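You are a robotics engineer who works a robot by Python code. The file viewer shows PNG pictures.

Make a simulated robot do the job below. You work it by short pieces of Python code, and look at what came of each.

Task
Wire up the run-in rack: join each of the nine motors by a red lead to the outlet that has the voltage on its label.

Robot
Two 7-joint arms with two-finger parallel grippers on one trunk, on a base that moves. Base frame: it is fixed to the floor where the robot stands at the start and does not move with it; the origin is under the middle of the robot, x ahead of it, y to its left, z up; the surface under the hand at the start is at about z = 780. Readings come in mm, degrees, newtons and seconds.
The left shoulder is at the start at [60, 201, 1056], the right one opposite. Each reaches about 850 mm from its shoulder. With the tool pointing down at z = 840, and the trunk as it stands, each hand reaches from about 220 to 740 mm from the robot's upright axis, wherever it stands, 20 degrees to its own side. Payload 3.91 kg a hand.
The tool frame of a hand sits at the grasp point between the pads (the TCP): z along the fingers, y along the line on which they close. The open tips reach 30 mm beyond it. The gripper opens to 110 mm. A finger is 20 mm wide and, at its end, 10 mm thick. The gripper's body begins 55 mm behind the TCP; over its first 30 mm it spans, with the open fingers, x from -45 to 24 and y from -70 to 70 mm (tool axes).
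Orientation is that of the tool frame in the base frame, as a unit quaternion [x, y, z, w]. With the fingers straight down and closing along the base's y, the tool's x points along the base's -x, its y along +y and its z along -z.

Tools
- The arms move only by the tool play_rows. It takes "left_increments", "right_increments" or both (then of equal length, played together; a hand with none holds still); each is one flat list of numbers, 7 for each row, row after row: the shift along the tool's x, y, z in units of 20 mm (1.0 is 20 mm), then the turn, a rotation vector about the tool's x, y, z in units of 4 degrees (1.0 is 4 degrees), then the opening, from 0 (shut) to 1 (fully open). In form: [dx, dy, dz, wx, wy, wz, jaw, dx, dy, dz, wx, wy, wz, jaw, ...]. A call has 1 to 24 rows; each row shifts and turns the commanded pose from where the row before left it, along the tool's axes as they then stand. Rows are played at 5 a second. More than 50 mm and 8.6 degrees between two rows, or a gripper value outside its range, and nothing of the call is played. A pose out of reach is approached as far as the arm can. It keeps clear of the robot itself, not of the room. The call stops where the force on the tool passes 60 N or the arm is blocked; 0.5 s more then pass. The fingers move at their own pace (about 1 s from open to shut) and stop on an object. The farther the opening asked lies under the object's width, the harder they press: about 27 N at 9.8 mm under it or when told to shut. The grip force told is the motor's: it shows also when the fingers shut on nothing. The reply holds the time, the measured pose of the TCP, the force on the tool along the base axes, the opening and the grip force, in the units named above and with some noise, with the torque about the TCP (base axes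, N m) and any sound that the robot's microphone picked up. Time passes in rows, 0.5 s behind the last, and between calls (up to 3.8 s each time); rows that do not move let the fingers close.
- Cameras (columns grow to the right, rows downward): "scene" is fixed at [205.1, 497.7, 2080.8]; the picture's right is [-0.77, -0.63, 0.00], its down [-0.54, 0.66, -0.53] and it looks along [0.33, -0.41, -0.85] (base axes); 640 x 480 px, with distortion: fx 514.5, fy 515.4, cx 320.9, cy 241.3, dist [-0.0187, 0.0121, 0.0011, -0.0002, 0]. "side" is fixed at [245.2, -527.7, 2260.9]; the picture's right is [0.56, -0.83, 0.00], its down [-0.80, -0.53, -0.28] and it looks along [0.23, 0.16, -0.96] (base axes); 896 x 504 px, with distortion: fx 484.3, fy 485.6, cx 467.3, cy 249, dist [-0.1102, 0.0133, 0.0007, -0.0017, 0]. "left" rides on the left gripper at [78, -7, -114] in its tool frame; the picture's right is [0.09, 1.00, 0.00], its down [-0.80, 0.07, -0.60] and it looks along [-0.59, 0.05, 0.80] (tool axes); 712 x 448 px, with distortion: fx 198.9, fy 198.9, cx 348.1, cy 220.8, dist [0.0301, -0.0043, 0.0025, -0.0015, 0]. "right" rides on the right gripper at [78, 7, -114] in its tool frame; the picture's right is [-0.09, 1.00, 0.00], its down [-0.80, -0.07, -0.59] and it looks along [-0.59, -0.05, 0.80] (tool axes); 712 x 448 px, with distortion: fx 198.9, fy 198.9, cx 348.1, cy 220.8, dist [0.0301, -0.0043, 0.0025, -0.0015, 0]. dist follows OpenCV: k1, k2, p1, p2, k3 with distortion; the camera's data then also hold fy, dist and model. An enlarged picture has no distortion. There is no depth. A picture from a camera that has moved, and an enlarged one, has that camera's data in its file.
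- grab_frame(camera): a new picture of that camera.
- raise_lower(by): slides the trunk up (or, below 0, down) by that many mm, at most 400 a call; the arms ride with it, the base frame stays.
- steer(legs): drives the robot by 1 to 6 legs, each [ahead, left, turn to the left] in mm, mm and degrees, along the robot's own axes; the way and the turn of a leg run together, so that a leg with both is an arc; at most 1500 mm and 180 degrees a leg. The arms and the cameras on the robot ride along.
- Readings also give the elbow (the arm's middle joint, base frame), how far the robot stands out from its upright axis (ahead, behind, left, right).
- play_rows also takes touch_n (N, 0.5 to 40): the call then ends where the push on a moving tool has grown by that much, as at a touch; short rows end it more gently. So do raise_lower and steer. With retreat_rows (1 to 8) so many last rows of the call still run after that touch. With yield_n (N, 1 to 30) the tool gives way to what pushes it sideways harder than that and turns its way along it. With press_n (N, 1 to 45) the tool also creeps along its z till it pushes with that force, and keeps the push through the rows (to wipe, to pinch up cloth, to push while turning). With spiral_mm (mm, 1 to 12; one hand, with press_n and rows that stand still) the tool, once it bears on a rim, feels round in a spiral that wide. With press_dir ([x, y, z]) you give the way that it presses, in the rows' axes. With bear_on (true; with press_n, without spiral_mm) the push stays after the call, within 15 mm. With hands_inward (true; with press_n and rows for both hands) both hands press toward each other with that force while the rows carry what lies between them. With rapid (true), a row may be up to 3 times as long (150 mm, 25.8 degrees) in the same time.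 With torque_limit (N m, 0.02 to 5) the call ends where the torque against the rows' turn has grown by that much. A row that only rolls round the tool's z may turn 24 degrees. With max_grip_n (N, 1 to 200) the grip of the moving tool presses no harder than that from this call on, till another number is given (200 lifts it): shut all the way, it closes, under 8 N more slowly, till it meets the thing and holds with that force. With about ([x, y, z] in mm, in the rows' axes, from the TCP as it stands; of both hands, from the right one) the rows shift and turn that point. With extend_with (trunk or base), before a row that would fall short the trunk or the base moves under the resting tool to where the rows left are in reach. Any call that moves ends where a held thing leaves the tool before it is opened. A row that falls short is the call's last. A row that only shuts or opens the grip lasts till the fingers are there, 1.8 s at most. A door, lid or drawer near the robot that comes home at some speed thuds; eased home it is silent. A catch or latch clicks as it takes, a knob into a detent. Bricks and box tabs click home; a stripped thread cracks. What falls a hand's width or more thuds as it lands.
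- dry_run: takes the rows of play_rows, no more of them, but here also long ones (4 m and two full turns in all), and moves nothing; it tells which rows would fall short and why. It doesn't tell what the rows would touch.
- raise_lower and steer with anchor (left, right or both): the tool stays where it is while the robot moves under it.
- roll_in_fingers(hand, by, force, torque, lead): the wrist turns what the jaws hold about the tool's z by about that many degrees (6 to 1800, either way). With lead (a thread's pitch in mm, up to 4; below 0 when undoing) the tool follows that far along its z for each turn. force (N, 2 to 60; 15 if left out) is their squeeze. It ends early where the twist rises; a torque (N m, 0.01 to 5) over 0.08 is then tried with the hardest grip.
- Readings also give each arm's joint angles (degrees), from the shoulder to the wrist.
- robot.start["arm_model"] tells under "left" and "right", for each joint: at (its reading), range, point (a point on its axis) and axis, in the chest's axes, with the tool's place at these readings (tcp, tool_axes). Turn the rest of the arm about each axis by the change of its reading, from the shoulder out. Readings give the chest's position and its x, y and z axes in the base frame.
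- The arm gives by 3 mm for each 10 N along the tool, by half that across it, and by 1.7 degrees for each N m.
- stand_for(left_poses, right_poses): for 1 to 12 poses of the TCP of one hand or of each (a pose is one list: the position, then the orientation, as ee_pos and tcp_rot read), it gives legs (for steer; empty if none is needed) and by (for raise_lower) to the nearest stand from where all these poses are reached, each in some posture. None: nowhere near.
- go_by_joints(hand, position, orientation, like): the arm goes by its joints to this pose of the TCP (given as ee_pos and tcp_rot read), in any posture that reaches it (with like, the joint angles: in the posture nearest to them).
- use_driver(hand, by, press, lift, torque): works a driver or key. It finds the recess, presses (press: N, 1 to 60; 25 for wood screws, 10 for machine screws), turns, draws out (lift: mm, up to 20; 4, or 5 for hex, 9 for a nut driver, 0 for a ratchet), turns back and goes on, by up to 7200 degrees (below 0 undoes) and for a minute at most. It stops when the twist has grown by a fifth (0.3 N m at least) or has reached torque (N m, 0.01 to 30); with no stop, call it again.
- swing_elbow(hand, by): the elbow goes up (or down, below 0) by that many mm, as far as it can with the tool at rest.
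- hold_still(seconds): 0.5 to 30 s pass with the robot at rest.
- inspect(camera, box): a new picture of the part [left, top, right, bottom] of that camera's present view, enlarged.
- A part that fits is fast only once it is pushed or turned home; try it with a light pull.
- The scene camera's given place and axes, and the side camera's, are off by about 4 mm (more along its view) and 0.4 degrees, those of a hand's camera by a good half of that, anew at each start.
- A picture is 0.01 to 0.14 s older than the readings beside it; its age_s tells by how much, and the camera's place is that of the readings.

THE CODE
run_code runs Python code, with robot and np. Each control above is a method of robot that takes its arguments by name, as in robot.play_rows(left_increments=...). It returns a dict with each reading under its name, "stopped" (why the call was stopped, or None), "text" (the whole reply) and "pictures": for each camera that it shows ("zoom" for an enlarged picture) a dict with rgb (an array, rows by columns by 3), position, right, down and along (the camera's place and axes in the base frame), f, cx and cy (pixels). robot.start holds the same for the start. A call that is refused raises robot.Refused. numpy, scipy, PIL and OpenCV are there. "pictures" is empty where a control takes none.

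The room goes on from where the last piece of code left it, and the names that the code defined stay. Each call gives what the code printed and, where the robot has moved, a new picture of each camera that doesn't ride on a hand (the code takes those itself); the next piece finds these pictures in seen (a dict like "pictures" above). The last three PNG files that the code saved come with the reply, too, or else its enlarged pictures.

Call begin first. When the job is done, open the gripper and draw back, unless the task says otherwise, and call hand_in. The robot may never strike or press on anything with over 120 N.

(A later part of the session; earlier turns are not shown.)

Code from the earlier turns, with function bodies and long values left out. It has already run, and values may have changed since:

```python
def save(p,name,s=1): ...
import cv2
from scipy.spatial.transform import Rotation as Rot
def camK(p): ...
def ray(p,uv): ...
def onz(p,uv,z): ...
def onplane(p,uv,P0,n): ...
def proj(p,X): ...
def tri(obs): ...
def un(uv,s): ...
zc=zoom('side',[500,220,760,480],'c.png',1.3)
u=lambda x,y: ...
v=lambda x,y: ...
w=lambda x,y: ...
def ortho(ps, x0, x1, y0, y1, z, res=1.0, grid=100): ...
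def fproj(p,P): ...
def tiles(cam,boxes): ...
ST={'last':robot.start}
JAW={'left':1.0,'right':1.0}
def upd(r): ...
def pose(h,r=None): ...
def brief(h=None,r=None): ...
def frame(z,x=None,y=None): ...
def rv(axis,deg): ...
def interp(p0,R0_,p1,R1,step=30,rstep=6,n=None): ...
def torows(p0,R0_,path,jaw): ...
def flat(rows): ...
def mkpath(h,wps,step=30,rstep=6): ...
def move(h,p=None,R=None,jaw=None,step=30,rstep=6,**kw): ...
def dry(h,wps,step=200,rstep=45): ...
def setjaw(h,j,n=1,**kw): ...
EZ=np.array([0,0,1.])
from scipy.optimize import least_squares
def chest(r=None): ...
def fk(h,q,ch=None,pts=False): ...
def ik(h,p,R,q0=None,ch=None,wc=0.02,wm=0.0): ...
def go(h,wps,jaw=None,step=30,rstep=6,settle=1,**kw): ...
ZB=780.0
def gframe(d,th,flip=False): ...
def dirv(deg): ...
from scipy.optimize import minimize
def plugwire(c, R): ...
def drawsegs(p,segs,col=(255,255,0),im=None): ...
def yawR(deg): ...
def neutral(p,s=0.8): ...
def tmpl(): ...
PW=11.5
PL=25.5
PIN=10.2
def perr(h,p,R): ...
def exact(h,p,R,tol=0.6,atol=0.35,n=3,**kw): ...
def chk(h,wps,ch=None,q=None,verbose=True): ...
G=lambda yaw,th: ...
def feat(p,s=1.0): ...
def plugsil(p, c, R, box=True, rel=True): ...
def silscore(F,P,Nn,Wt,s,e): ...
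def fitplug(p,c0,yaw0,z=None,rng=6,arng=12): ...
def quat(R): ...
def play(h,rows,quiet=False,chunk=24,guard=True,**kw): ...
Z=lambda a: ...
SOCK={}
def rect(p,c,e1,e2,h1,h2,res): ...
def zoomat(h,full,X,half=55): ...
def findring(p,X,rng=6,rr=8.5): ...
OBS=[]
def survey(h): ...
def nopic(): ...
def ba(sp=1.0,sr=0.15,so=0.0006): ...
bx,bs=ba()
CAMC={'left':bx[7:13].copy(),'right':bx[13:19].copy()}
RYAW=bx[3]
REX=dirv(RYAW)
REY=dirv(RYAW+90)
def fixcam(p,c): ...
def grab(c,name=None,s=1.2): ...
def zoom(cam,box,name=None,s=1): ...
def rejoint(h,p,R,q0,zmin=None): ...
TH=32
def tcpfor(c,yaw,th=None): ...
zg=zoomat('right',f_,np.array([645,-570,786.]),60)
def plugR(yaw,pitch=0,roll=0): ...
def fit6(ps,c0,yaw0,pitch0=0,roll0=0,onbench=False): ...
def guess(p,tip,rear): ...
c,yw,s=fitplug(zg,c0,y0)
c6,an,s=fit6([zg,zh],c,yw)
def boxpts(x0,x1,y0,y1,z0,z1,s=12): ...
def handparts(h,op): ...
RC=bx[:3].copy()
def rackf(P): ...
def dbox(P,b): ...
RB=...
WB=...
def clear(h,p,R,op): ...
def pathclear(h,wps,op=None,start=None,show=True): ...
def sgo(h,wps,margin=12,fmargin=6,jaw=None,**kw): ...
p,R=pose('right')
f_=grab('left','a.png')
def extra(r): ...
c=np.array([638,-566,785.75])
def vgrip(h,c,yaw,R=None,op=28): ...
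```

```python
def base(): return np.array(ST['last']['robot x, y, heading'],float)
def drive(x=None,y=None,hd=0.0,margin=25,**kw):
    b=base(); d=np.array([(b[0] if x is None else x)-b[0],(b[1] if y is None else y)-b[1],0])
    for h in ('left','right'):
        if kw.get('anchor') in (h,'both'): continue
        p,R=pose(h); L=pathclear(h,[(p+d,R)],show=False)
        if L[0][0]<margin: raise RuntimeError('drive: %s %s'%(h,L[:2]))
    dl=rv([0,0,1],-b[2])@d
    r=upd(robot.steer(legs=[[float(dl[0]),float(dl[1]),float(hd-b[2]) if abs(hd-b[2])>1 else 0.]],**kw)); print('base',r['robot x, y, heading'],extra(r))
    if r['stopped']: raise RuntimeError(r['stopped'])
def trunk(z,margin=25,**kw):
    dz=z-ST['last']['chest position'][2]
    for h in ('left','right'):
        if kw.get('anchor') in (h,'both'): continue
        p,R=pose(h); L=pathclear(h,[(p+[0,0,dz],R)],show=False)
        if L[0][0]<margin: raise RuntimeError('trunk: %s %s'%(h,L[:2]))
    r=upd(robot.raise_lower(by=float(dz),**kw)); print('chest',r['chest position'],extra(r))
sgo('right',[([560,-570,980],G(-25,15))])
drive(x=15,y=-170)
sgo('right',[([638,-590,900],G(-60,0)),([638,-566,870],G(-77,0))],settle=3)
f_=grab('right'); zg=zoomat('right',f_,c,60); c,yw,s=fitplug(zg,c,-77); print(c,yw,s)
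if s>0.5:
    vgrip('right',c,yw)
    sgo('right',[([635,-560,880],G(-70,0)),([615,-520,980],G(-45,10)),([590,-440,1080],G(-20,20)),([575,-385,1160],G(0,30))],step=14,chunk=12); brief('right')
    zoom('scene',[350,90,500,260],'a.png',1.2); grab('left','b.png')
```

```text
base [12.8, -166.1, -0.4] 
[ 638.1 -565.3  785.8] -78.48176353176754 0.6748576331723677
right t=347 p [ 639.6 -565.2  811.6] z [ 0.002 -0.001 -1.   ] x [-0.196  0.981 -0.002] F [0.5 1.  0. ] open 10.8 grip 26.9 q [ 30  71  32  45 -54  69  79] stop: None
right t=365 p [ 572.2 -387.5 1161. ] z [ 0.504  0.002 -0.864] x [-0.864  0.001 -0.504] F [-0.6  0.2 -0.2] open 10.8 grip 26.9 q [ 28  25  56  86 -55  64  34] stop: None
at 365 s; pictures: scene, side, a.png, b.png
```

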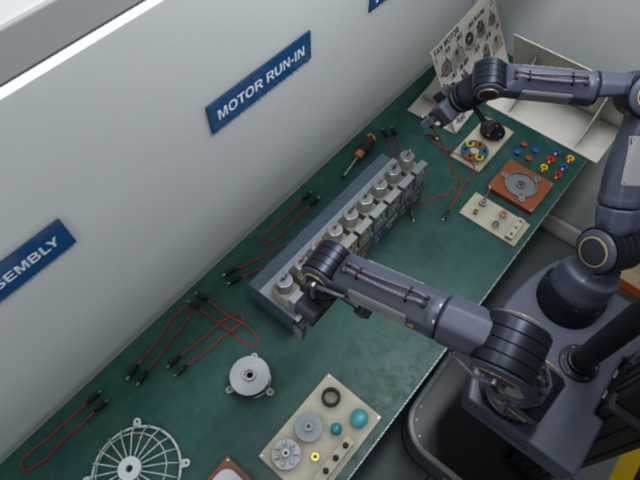

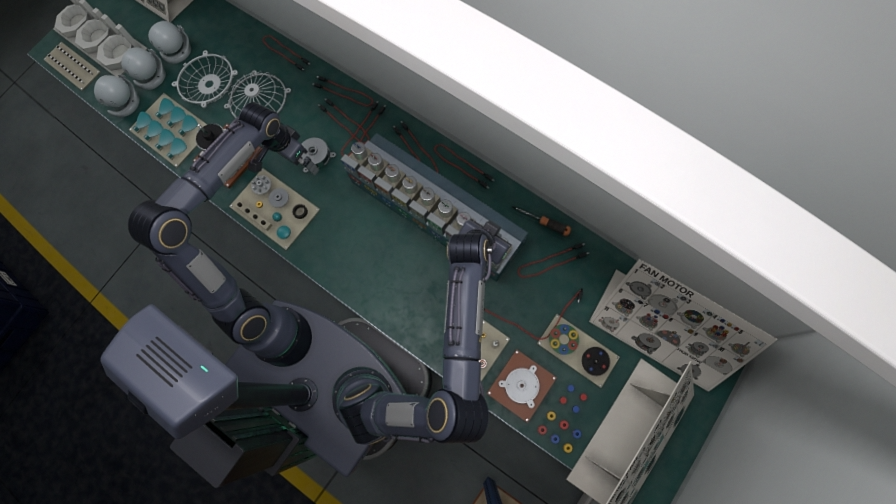

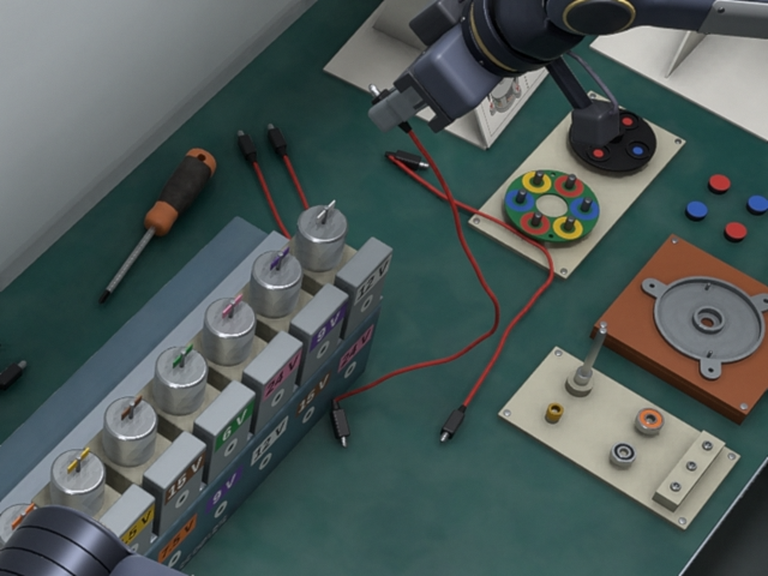

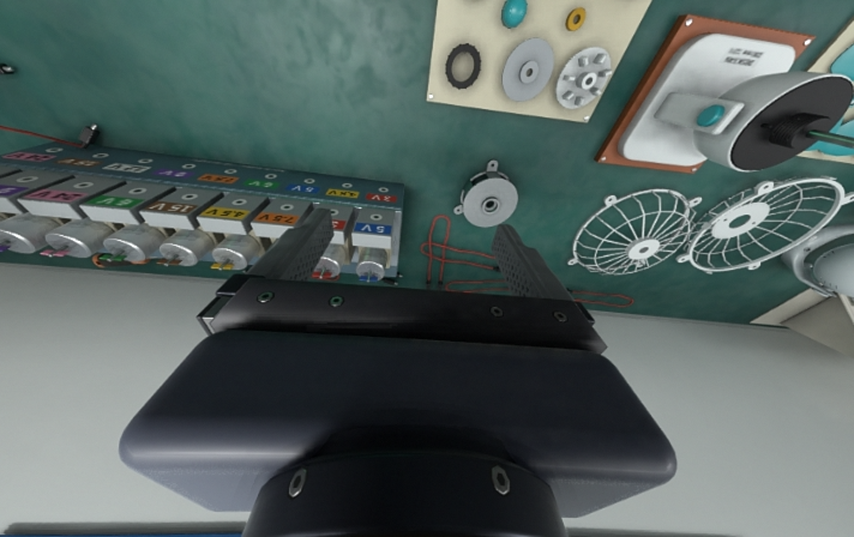

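```python
sgo('right',[([540,-370,1300],G(0,40))],step=16,chunk=12)
sgo('left',[([400,280,1220],G(20,5))])
drive(x=-70,y=-130)
sgo('right',[([430,-150,1310],G(0,30)),([320,100,1290],G(0,20))],step=16,chunk=12,settle=6); brief('right'); print(ST['last']['right_elbow'])
La=grab('left','a.png'); za_=zoom('scene',[290,230,470,400],'b.png',1.2)
```

```text
base [-71.6, -134.6, -0.5] 
right t=381 p [ 316.5  100.1 1289.5] z [ 0.348  0.002 -0.937] x [-0.937 -0.002 -0.348] F [ 0.4 -0.1 -0.3] open 10.8 grip 27.5 q [-62  65  44  11 -70 115  54] stop: None
[134.4, -133.7, 1300.9]
at 381 s; pictures: scene, side, a.png, b.png
```

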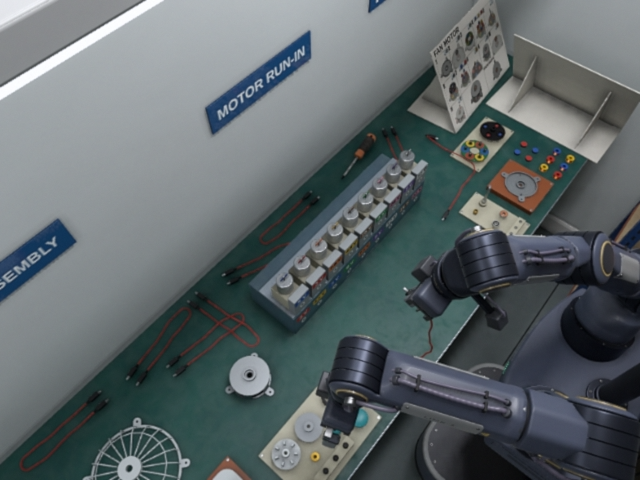

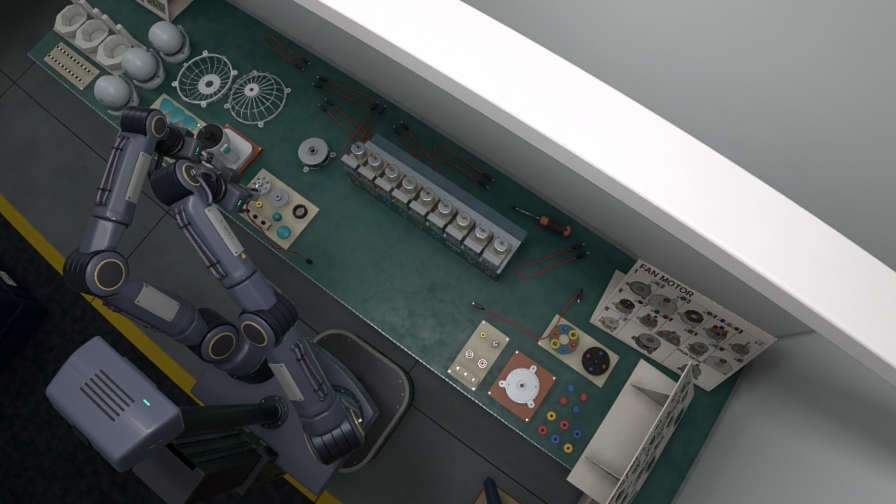

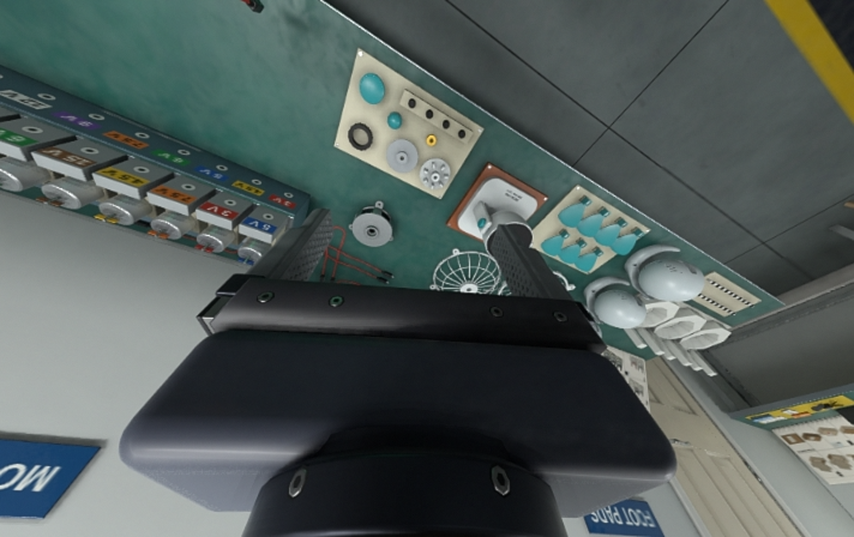

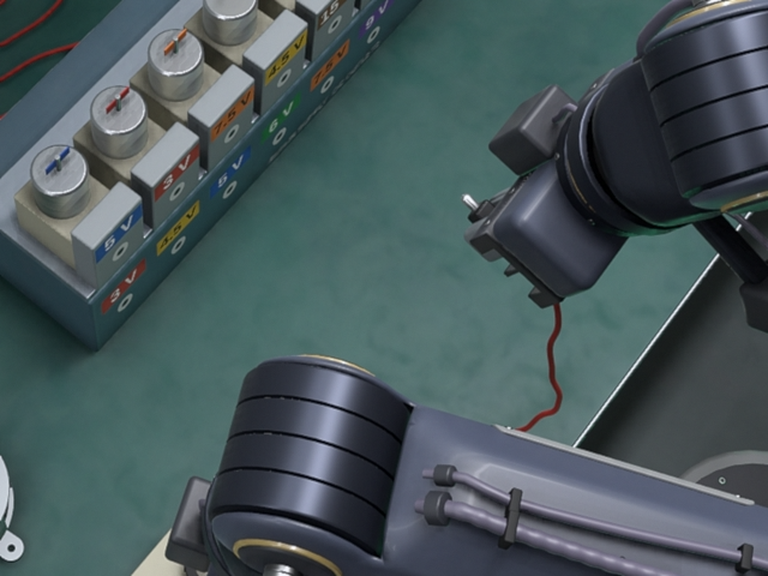

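```python
def calfixed(cam,extra_pts=[]):
    full=grab(cam); K,d,Rc,Cc=camK(full); obs=[]
    sh=np.zeros(3)
    for k,X in SOCK.items():
        z_=zoomat(cam,full,X,45); Y,rad,cc,good=findring(z_,X,rng=24)
        if cc>0.55 and good>0.4 and abs(rad-8.5)<1.5: obs.append((X,Rc@ray(z_,fproj(z_,Y)[0])[1],k))
    for X,p_,uv in extra_pts: obs.append((np.array(X,float),Rc@ray(p_,uv)[1],'x'))
    def f(e):
        Rw=Rc.T@Rot.from_rotvec(np.radians(e[3:])).as_matrix(); C=Cc+Rc.T@e[:3]; r_=[]
        for X,vc,k in obs:
            dd=Rw.T@(X-C); r_+=list((dd/np.linalg.norm(dd)-vc)/0.0004)
        return np.r_[r_,e/[4,4,7,.4,.4,.4]]
    s=least_squares(f,np.zeros(6),loss='cauchy',f_scale=2)
    print(cam,len(obs),np.round(s.x,2).tolist(),np.round(np.linalg.norm(s.fun[:-6].reshape(-1,3),axis=1)*0.4,1)); return s.x
e1=calfixed('scene'); e2=calfixed('side',[([325.8,-909.5,785.5],zc,v(467,531)),([356.3,-895,785.5],zc,v(468,501))])
CAMC['scene']=e1; CAMC['side']=e2
sd=grab('side'); zt=zoom('side',[260,220,360,290],'a.png')
print(tri([(La,un((260,8),1.2)),(sd,(310,262))]), pose('right')[0])
```

```text
scene 18 [-0.74, 0.55, -2.45, -0.19, -0.15, 0.5] [0.  0.1 0.  0.  0.1 0.1 0.  0.  0.1 0.1 0.1 0.1 0.  0.  0.1 0.  0.1 0. ]
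side 20 [1.05, -0.58, 2.88, -0.1, 0.25, -0.03] [0.2 0.3 0.3 0.2 0.1 0.2 0.1 0.1 0.1 0.1 0.2 0.1 0.1 0.2 0.3 0.2 0.3 0.3 0.9 0.3]
(array([292.1,  67.2, 850.8]), array([2., 2.])) [ 316.5  100.1 1289.5]
at 384 s; pictures: a.png
```

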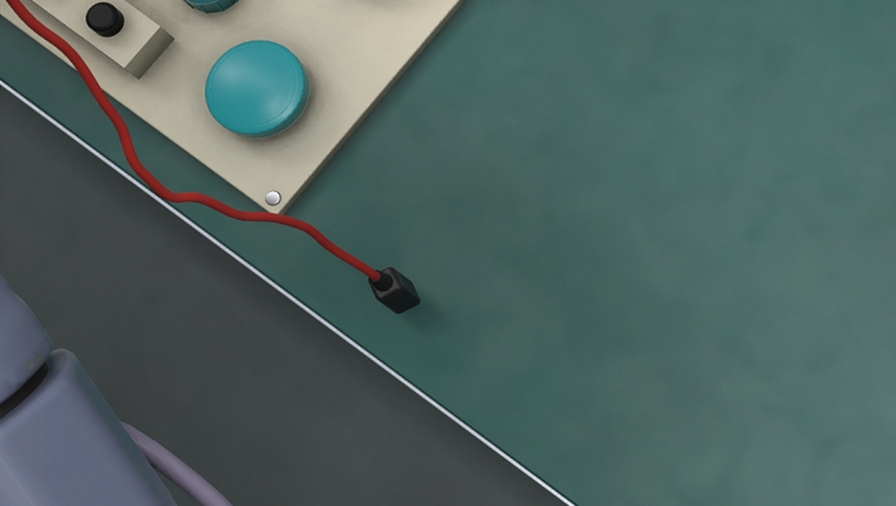

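```python
def heldpose(c,yaw,pitch,gth):
    # pose of the TCP for a plug centre c, held at grip tilt gth, plug pitched up by pitch
    R=G(yaw,gth+pitch); Rg=G(0,gth); off=Rg.T@(np.array([1.0,0,0.5])-30*Rg[:,2]) if gth>5 else np.array([0,0,-25.5])
    return np.array(c,float)+R@off,R
def dragpath(S,E,gth,L=436,yaw0=0,yaw1=0,p0=20,hend=25):
    S=np.array(S[:2],float);E=np.array(E[:2],float); D=np.linalg.norm(E-S)
    prof=[(0,L+12),(70,L-4),(150,L-24),(205,L-47),(280,L-89),(350,L-181),(410,L-276),(455,76),(475,hend)]
    w=[]
    for s,h in prof:
        if h<hend: h=hend
        t=s/475; xy=S+(E-S)*t; w.append(heldpose([xy[0],xy[1],ZB+h],yaw0+(yaw1-yaw0)*t,p0*min(1,max(0,(h-hend)/300)),gth))
    return w
wps=dragpath((328,100),(490,-345),0)
chk('right',wps)
sgo('right',wps,step=14,chunk=12); brief('right')
zoom('side',[260,190,500,340],'a.png'); grab('left','b.png');
```

```text
margin 10 at 0/15 [-56.  59.  34.  31. -55. 105.  64.] end [  6.  57.   6.  78. -34.  49.  20.]
right t=416 p [ 488.2 -343.3  832.4] z [-0.002 -0.004 -1.   ] x [-1.     0.002  0.002] F [ 0.3  0.8 -0.9] open 10.8 grip 26.6 q [ 20  61  32  79 -58  60  34] stop: None
at 416 s; pictures: scene, side, a.png, b.png
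```

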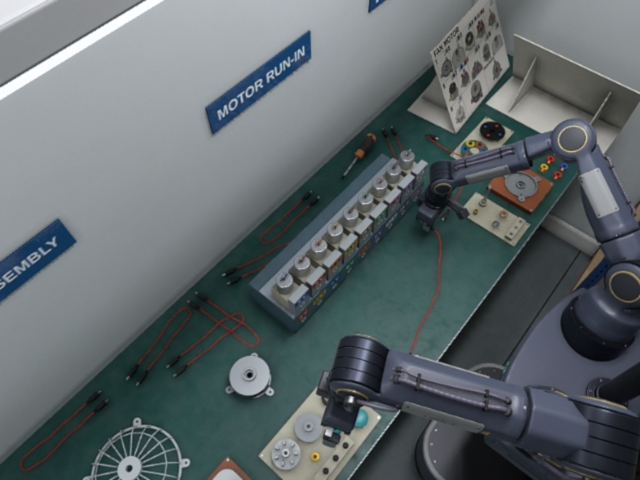

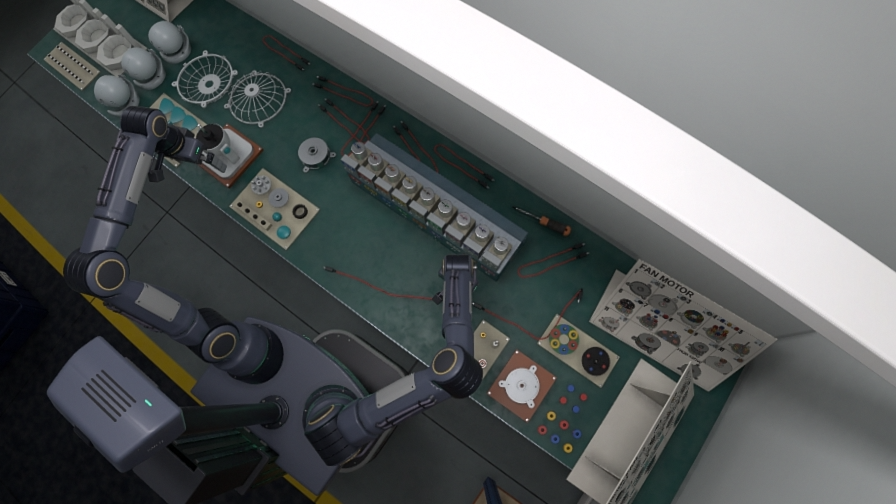

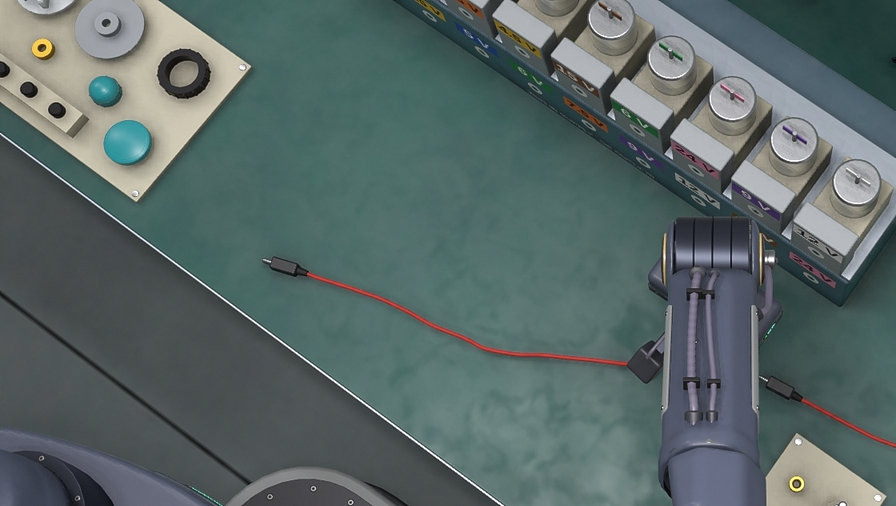

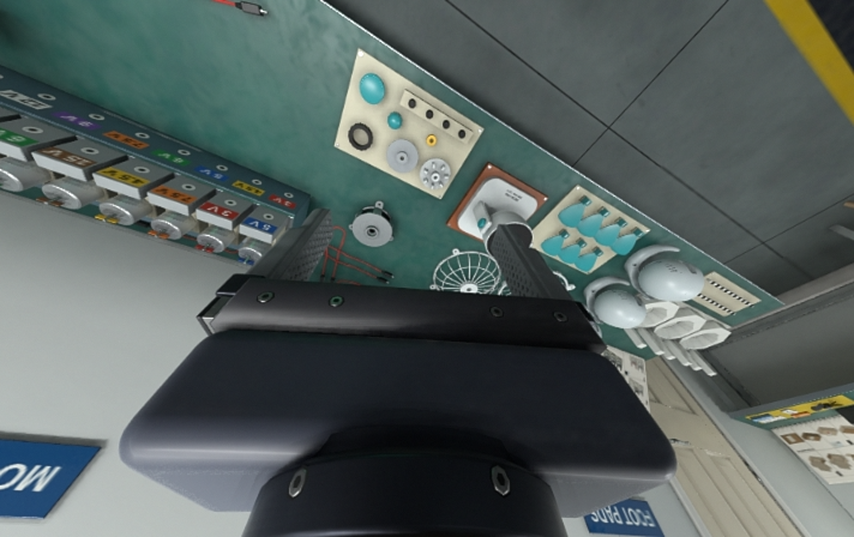

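```python
def putdown(h,c,yaw,gth):
    p,R=heldpose([c[0],c[1],ZB+PW/2+0.3],yaw,0,gth)
    L=pathclear(h,[(p,R)],28,show=False); assert all(d>8 for d,nm,k,i in L if not(nm=='finger' and k=='bench')),L[:3]
    move(h,p,R,touch_n=3,step=4,rstep=3); setjaw(h,28/110)
    sgo(h,[(p+[0,0,50],R)],step=15)
HELD={}
def look(h,c,yaw,rng=6,arng=12):
    f_=grab(h); zg=zoomat(h,f_,np.array([c[0],c[1],786.]),60); c,yw,s=fitplug(zg,c,yaw,rng=rng,arng=arng); return zg,c,yw,s
def pick(h,c,yaw,op=28,rng=8,arng=18,th=None,margin=12,via=[]):
    th=TH if th is None else th
    c=np.array([c[0],c[1],ZB+PW/2])
    sgo(h,via+[tcpfor(c+[0,0,40],yaw,th)],jaw=op/110,settle=3,margin=margin)
    zg,c,yw,s=look(h,c,yaw,rng,arng); print('plug',c,'%.1f %.2f'%(yw,s))
    im=drawsegs(zg,plugwire(c,yawR(yw)))
    if s<0.5: save(im,'a.png'); raise RuntimeError('poor fit')
    sgo(h,[tcpfor(c+[0,0,16],yw,th)],settle=3,step=10,rstep=3,margin=margin)
    zg2,c2,yw2,s2=look(h,c,yw,2,0); print('again',c2,'%.1f %.2f'%(yw2,s2))
    if s2>0.45 and np.linalg.norm(c2-c)<3: c=(c+c2)/2; yw=(yw+yw2)/2
    p,R=tcpfor(c,yw,th)
    L=pathclear(h,[(p,R)],op,show=False); assert all(d>margin-4 for d,nm,k,i in L if not(nm=='finger' and k=='bench')),L[:3]
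    exact(h,p+[0,0,14],R,tol=1.0,n=2,touch_n=6,rstep=2)
    r=move(h,p,R,touch_n=3,step=2,settle=2)
    if r['stopped']:
        pp,_=pose(h); print('touch at dz',pp[2]-p[2])
        if pp[2]-p[2]>3: save(im,'a.png'); raise RuntimeError('early touch')
        play(h,[list(R.T@np.array([0,0,0.6])/20)+[0,0,0,JAW[h]]])
    setjaw(h,0.0); upd(robot.hold_still(seconds=0.5)); brief(h)
    zi=zoom(h,[295,140,405,240]); pp,RR=pose(h)
    c3,yw3,s3=fitheld(zi,pp,RR,c,yw)
    HELD[h]=(RR.T@(c3-pp),RR.T@yawR(yw3)); print('held (tool frame)',HELD[h][0],'fit %.2f'%s3,'nominal',R.T@(c-p))
    save(np.c_[im[:,130:580].transpose(2,0,1),drawsegs(zi,plugwire(c3,yawR(yw3)))[:,130:580].transpose(2,0,1)].transpose(1,2,0),'a.png')
    return c3,yw3
def fitheld(zi,pp,RR,c,yw):
    # plug still on the bench, between the pads: only its place along its axis is open
    d=np.cross(RR[:,1],EZ); d*=np.sign(d@dirv(yw)); d/=np.linalg.norm(d); yw=np.degrees(np.arctan2(d[1],d[0]))
    c=c-RR[:,1]*((c-pp)@RR[:,1]); c[2]=ZB+PW/2; F=feat(zi); sd=np.cross(EZ,d)
    def sc(x,e): return -silscore(F,*plugsil(zi,c+d*x[0]+sd*x[1],yawR(yw)),e)
    gs=[(a,b) for a in np.arange(-6,6.1,0.5) for b in (-1,-.5,0,.5,1)]; x=np.array(gs[int(np.argmin([sc(g,0.6) for g in gs]))])
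    o=minimize(sc,x,args=(0.4,),method='Nelder-Mead',options=dict(initial_simplex=np.r_[[x],x+np.eye(2)*.4],xatol=.03))
    return c+d*o.x[0]+sd*o.x[1],yw,-o.fun
putdown('right',(480,-340),-10,0)
c,yw=pick('right',(480,-340),-10,rng=10,arng=30)
```

```text
plug [ 479.2 -348.6  785.8] -39.2 0.72
again [ 475.5 -345.4  785.8] -39.2 0.69
right t=430 p [ 466.6 -338.6  812.9] z [ 0.413 -0.336 -0.847] x [-0.658  0.533 -0.532] F [-0.6 -0.5  1.8] open 10.8 grip 26.7 q [   7   59   16  102 -105   51  127] stop: None
held (tool frame) [ 0.5  0.5 31.8] fit 0.57 nominal [ 1.1  0.  29.9]
at 430 s; pictures: scene, side, a.png
```

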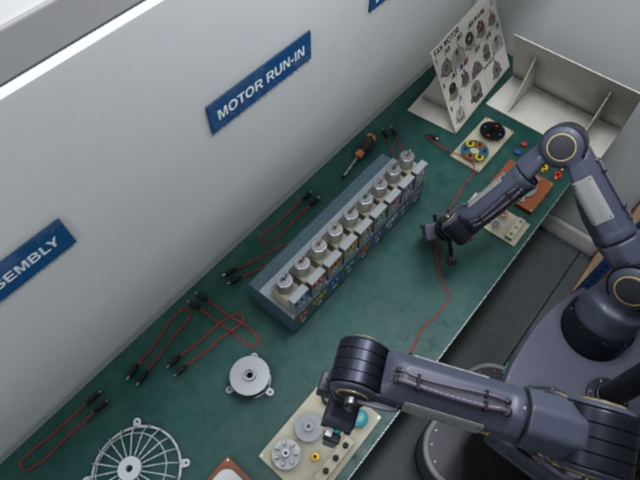

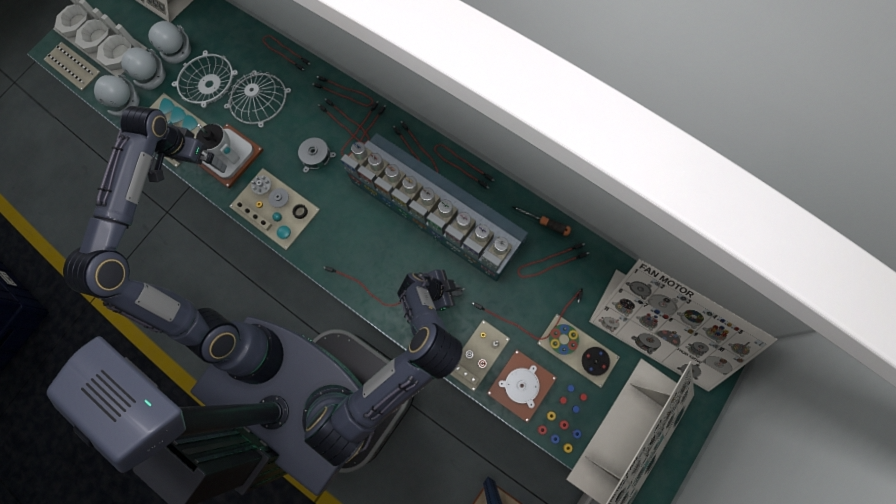

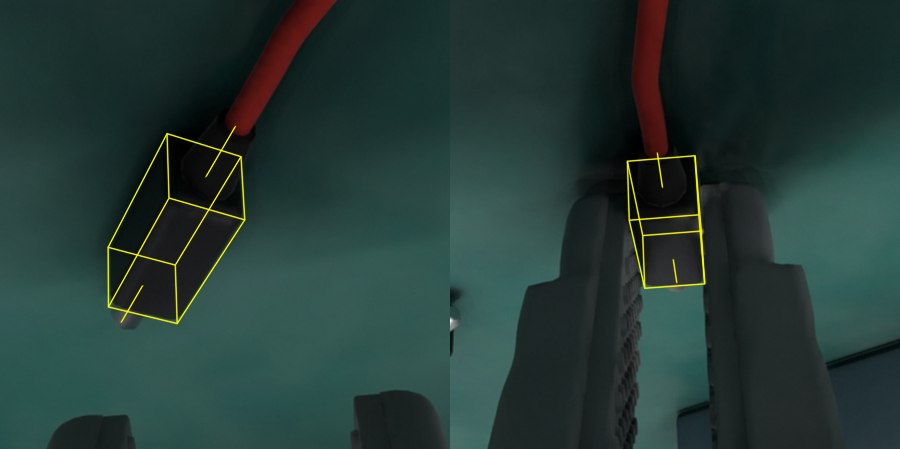

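```python
def inspose(h,k,gap,dy=0,dz=0,off=np.zeros(3)):
    # TCP pose that puts the pin tip 'gap' mm before socket k
    ct,Rt=HELD[h]; Rp=yawR(RYAW); R=Rp@Rt.T
    c=SOCK[k]+off-REX*(gap+PL/2+PIN)+REY*dy+EZ*dz
    return c-R@ct,R
def camloc(h,skip=(),nmax=8,full=None,verbose=True):
    full=full or grab(h); K,d,Rc,Cc=camK(full); obs=[]
    for k in sorted(SOCK,key=lambda k:np.linalg.norm(SOCK[k]-Cc)):
        X=SOCK[k]
        if k in skip or k in DONE: continue
        uv=fproj(full,X)[0]
        if not(12<uv[0]<700 and 12<uv[1]<436) or (95<uv[0]<620 and uv[1]>238): continue
        z_=zoomat(h,full,X); Y,rad,cc,good=findring(z_,X)
        if cc>0.6 and good>0.8 and abs(rad-8.5)<0.5: obs.append((X,ray(z_,fproj(z_,Y)[0])[1],k))
        if len(obs)>=nmax: break
    def f(e):
        Rr=Rot.from_rotvec(np.radians(e[3:])).as_matrix(); r_=[]
        for X,v_,k in obs:
            dd=X-(Cc+e[:3]); r_+=list((dd/np.linalg.norm(dd)-Rr@v_)/0.0003)
        return np.r_[r_,e/[3,3,2,.15,.15,.3]]
    s=least_squares(f,np.zeros(6),loss='soft_l1',f_scale=2)
    if verbose: print('camloc',h,[o[2] for o in obs],np.round(s.x,2).tolist())
    return s.x,len(obs)
def shifted(p,e):
    p=dict(p); K,d,Rc,Cc=camK(p); Rr=Rot.from_rotvec(np.radians(e[3:])).as_matrix()
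    p['position']=Cc+e[:3]; p['right'],p['down'],p['along']=(Rr@Rc.T).T; return p
DONE={}
p,R=pose('right')
sgo('right',[(p+[0,0,40],R),inspose('right','O8',50),inspose('right','O8',12)],step=12,settle=4); brief('right')
sgo('left',[([420,60,1080],G(-30,20)),([455,-225,890],G(-70,50))],settle=5,chunk=12); brief('left')
eR,_=camloc('right',skip=('O8',)); eL,_=camloc('left',skip=('O8',))
fL=grab('left','a.png'); tipw=SOCK['O8']-REX*25
zL=shifted(zoomat('left',fL,tipw,55),eL); zR=shifted(zoom('right',[295,140,405,240]),eR)
pp,RR=pose('right'); cw=pp+RR@HELD['right'][0]+eR[:3]
save(drawsegs(zL,plugwire(cw,RR@HELD['right'][1])),'b.png',1.4); save(drawsegs(zR,plugwire(cw,RR@HELD['right'][1])),'c.png')
```

```text
right t=437 p [ 517.6 -395.8  844.9] z [ 0.527 -0.018 -0.85 ] x [-0.85   0.026 -0.527] F [ 0.1  0.1 -0.6] open 10.7 grip 27.4 q [  16   49   10   98 -100   19   78] stop: None
left t=445 p [ 453.3 -223.3  891.4] z [ 0.259 -0.719 -0.645] x [-0.222  0.606 -0.764] F [-0.2  0.2  0.2] open 110.0 grip 0.1 q [  7  63  31  96 -13   6 -56] stop: None
camloc right ['O7', 'O6', 'M5', 'O5', 'O4'] [1.51, -0.85, -0.71, 0.0, 0.05, 0.03]
camloc left ['O4', 'O5', 'O6', 'O7'] [-0.29, -1.2, 0.12, -0.07, 0.0, 0.02]
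at 445 s; pictures: scene, side, a.png, b.png, c.png
```

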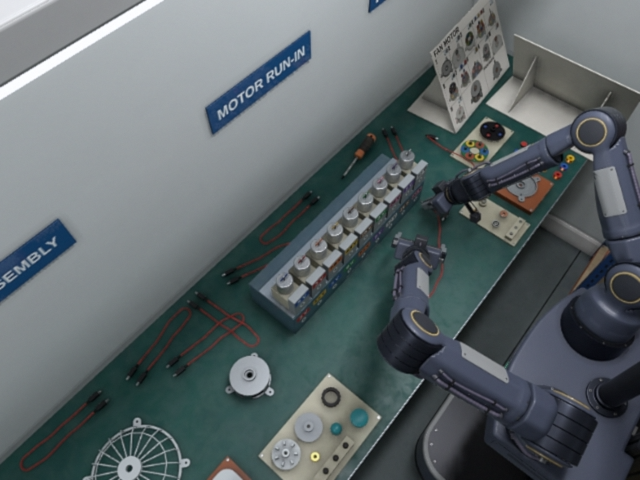

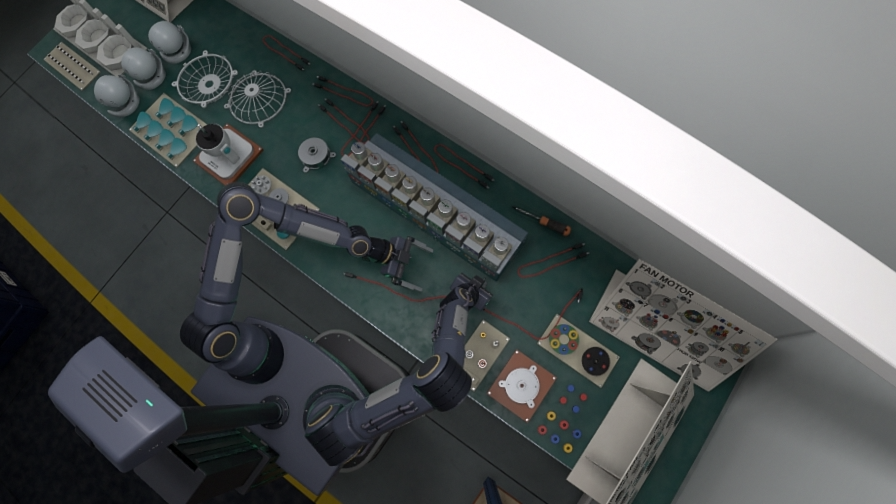

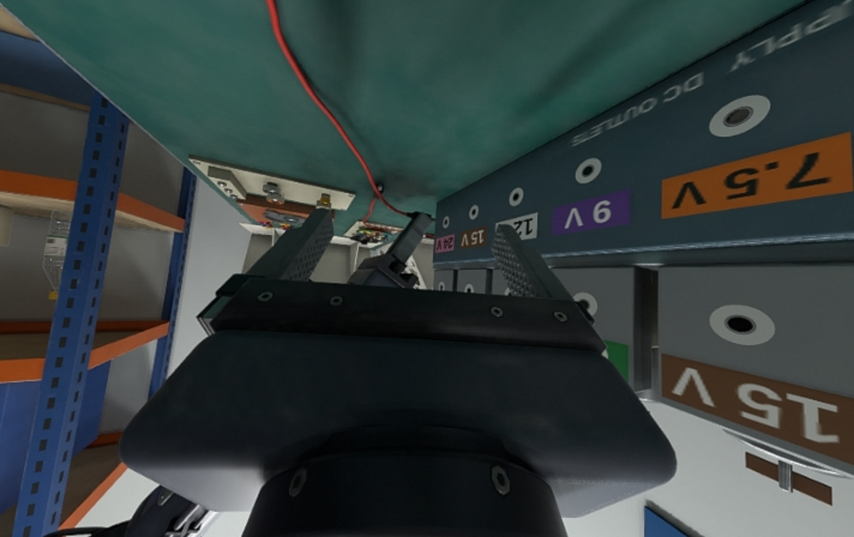

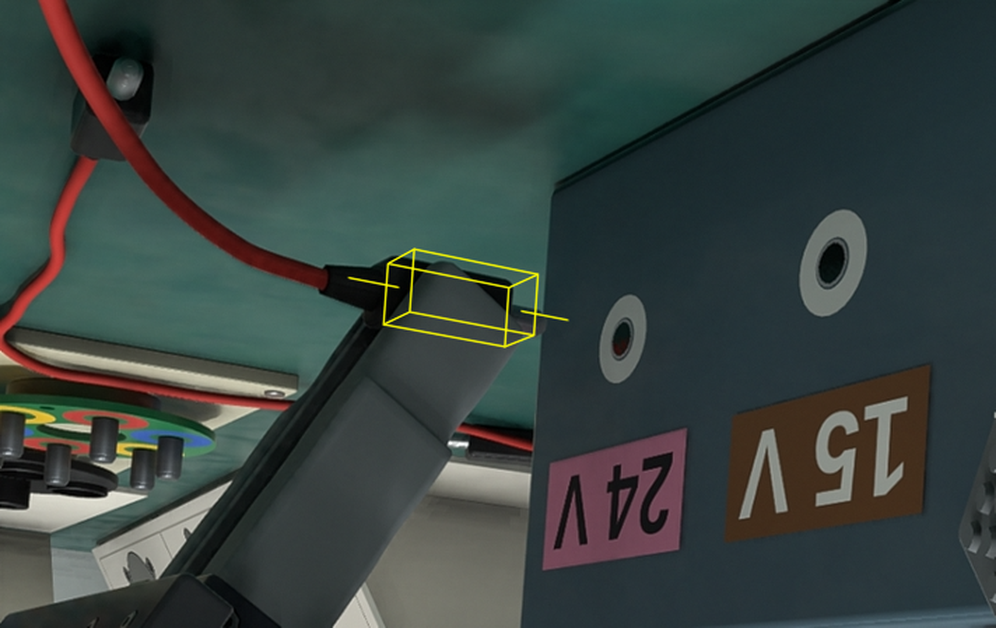

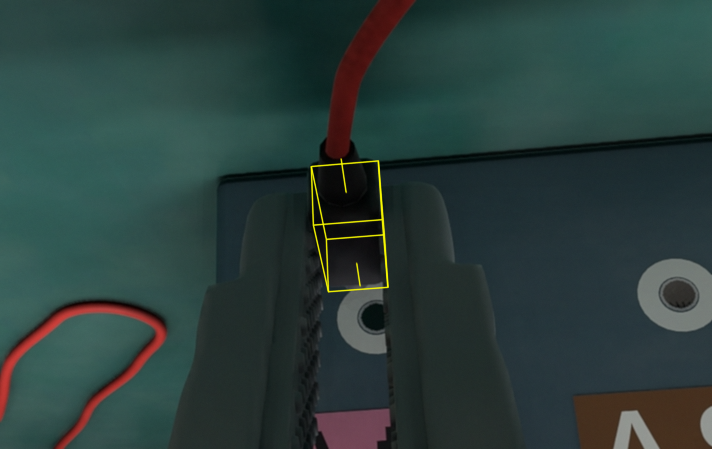

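```python
def sideplot(p,k,dy=0,name='a.png',x0=-75,x1=10,h=22,segs=None,res=0.085):
    c=SOCK[k]+REY*dy+REX*(x0+x1)/2
    im=rect(p,c,REX,-EZ,(x1-x0)/2,h,res).astype(float); im=(255*(im/255)**0.55).astype(np.uint8).copy()
    for x in range(int(np.ceil(x0/10))*10,x1+1,10):
        i=int((x-x0)/res)
        if i<im.shape[1]: im[::6,i]=(255,255,0); cv2.putText(im,str(x),(i+2,12),0,.45,(255,255,0),1)
    for z in (-10,0,10): im[int((h-z)/res),::6]=(255,255,0)
    if name: save(im,name)
    return im
zL=shifted(zoomat('left',fL,tipw,40),eL)
sideplot(zL,'O8',0)
c6,an,s=fit6([zL,zR],cw-REX*5+EZ*2.5,RYAW); print(c6,an,s,'rel',(c6-SOCK['O8'])@REX,(c6-SOCK['O8'])@REY,c6[2]-820,'pred',(cw-SOCK['O8'])@REX,(cw-SOCK['O8'])@REY,cw[2]-820)
save(np.r_[drawsegs(zL,plugwire(c6,plugR(*an)))[80:380],drawsegs(zR,plugwire(c6,plugR(*an)))[80:380]],'b.png',1.3)
print('tool frame',RR.T@(c6-eR[:3]-pp)); print(RR.T@(np.array(robot.grab_frame(camera='right')['pictures']['right']['position'])-pp))
```

```text
[ 531.2 -396.8  819.2] [-3.8 -0.4 -2.4] 0.6212170605939855 rel -37.599885656000396 -3.4261938602285205 -0.7933699891904098 pred -33.66063412059608 -2.6328211185069863 -2.2606014747747167
tool frame [ 3.  -0.3 28.4]
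[  78.2    7.8 -115.2]
at 445 s; pictures: a.png, b.png
```

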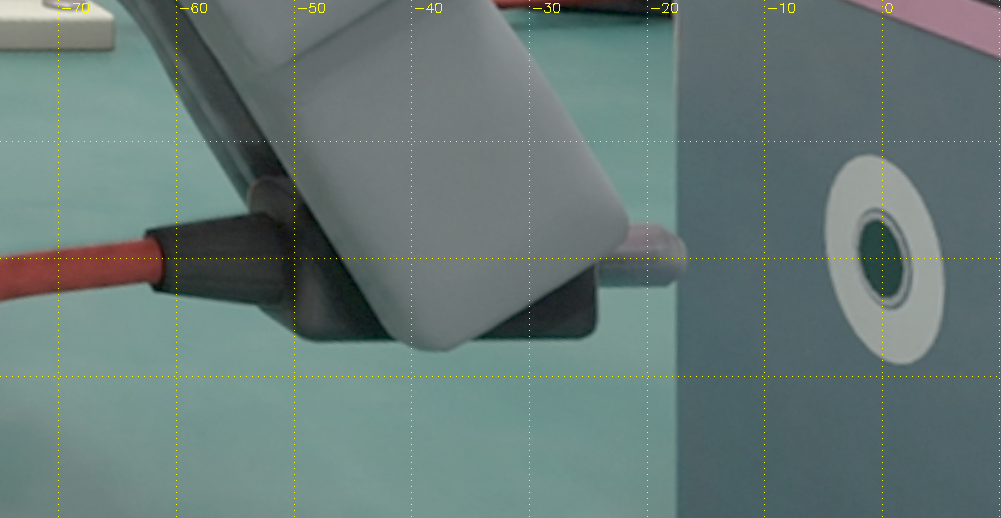

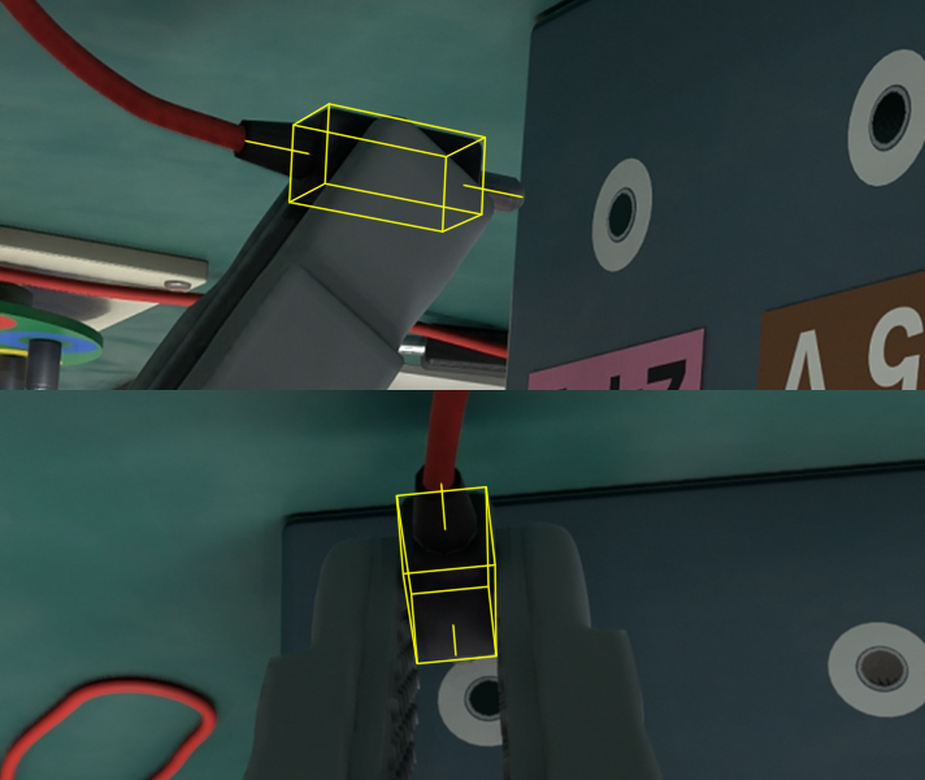

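```python
HELD['right']=(np.array([3.0,-0.1,28.4]),HELD['right'][1])
def plugrel(h,k,e=np.zeros(6)):
    pp,RR=pose(h); ct,Rt=HELD[h]; tip=pp+e[:3]+RR@(ct+Rt[:,0]*(PL/2+PIN))-SOCK[k]; return np.array([tip@REX,tip@REY,tip[2]])
p,R=inspose('right','O8',5,off=-eR[:3])
move('right',p,R,step=3,touch_n=4,settle=3); print(plugrel('right','O8',eR)); exact('right',p,R,tol=0.6,n=2,touch_n=4); print(plugrel('right','O8',eR))
eR,_=camloc('right',skip=('O8',)); print('tip rel',plugrel('right','O8',eR))
zL=shifted(zoomat('left',fL,SOCK['O8']-REX*25,40),eL); zR=shifted(zoom('right',[295,140,405,240]),eR)
pp,RR=pose('right'); cw=pp+RR@HELD['right'][0]+eR[:3]
sideplot(zL,'O8',0); save(drawsegs(zR,plugwire(cw,RR@HELD['right'][1])),'b.png')
```

```text
[-4.5  1.6  1.4]
[-5.6  0.3 -0.3]
camloc right ['O7', 'O6', 'M5', 'O5', 'O4'] [0.4, -0.56, -1.19, -0.01, 0.03, -0.02]
tip rel [-6.7  0.6 -0.8]
at 449 s; pictures: scene, side, a.png, b.png
```

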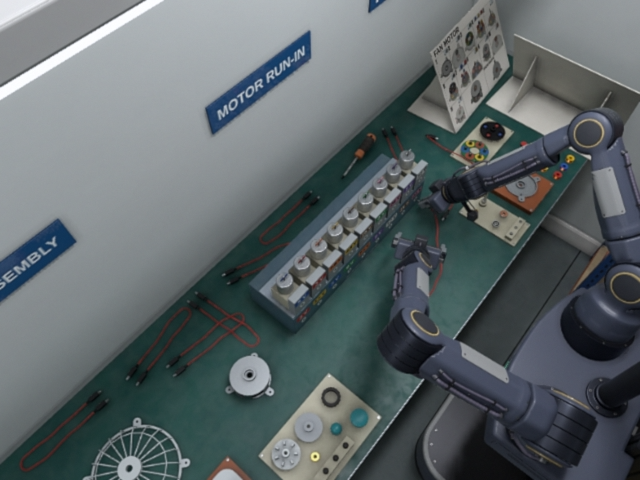

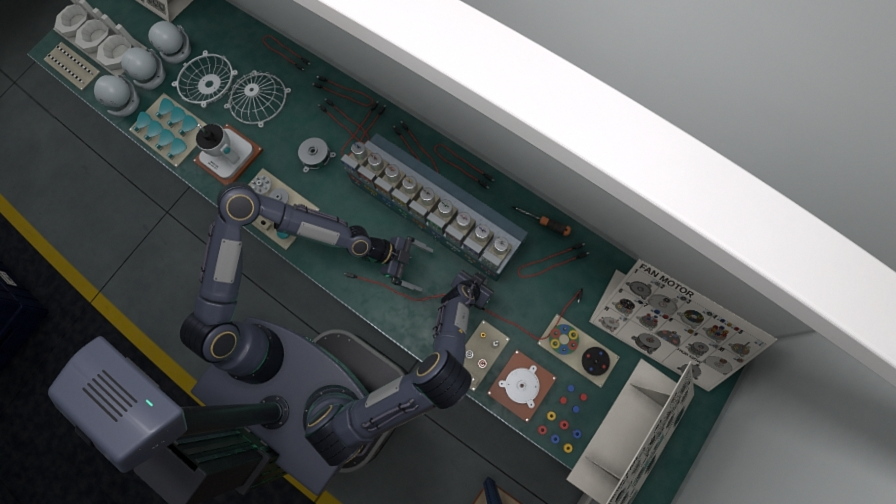

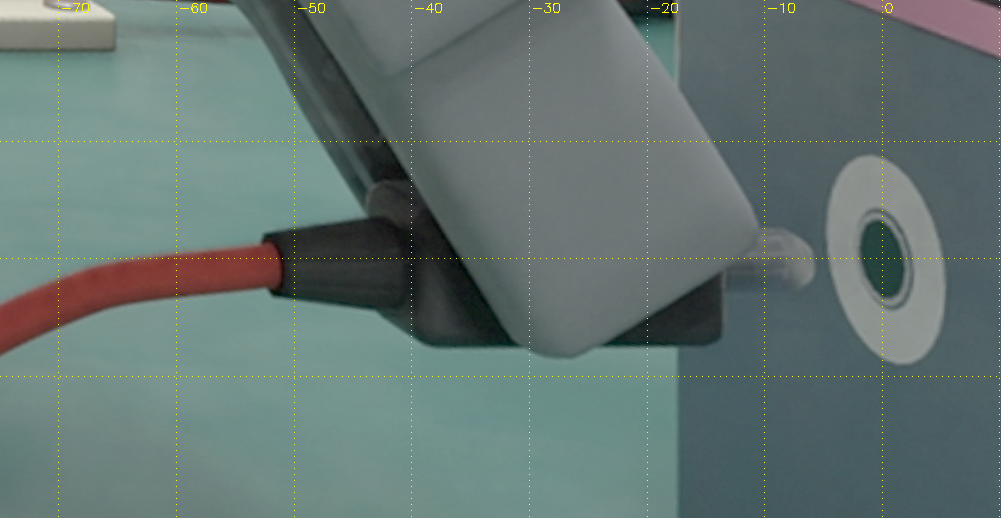

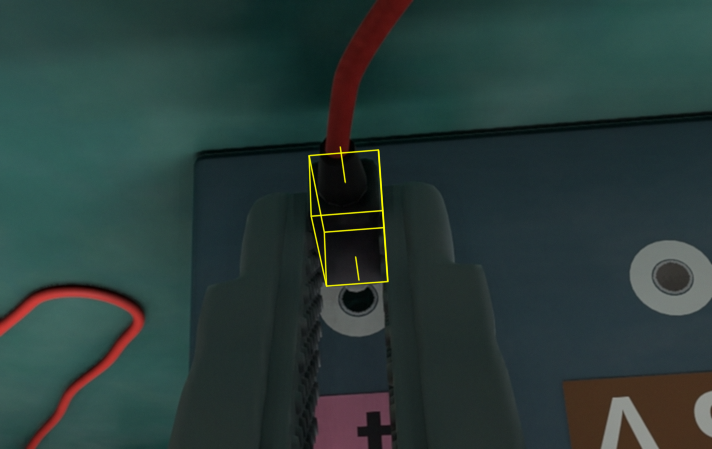

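```python
def rel(h,d,n=1,settle=0,jaw=None,**kw):
    _,R=pose(h); row=list(R.T@(np.array(d,float)/n)/20)+[0,0,0,JAW[h] if jaw is None else jaw]
    return play(h,[row]*n+[[0,0,0,0,0,0,row[6]]]*settle,**kw)
def Frack(h): 
    F=np.array(ST['last'][h+'_ft_force']); return np.array([F@REX,F@REY,F[2]])
for i in range(13):
    r=rel('right',REX*1.5,n=2,settle=3,touch_n=15)
    F=Frack('right'); print(i,plugrel('right','O8',eR),F,r['right_opening'])
    if r['stopped'] or np.linalg.norm(F)>18: break
zL=shifted(zoomat('left',fL,SOCK['O8']-REX*25,40),eL); sideplot(zL,'O8',0); zoom('right',[295,140,405,240],'b.png');
```

```text
0 [-5.8  1.3 -2.2] [ 0.3 -0.2 -0.1] 10.7
1 [-4.3  0.8 -2. ] [-0.2  0.5 -0.6] 10.7
2 [-3.1 -0.1 -2.1] [ 0.8  0.6 -0.2] 10.7
3 [-0.5 -1.  -1.7] [-0.4  0.4  0.3] 10.7
4 [ 1.  -0.8 -1.9] [-0.9  0.9  2.3] 10.7
5 [ 1.4 -0.8 -1.8] [-1.5  2.3 -0.4] 10.7
6 [ 2.9 -0.4 -1.8] [-2.7  0.7  2.3] 10.7
7 [ 3.4 -0.4 -1.8] [-4.7 -0.   2.3] 10.7
8 [ 2.8 -0.5 -1.9] [-6.8  0.2  2.1] 10.7
9 [ 3.1 -0.5 -1.9] [-8.   0.7  2.7] 10.7
10 [ 5.5 -1.1 -0.9] [-9.  -1.6  5.6] 10.7
  > heard: snap
11 [ 8.9 -1.  -1.6] [-7.6 -0.5  2.7] 10.7
12 [10.2 -1.5 -2.2] [-8.1  1.1  2.8] 10.7
at 464 s; pictures: scene, side, a.png, b.png
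```

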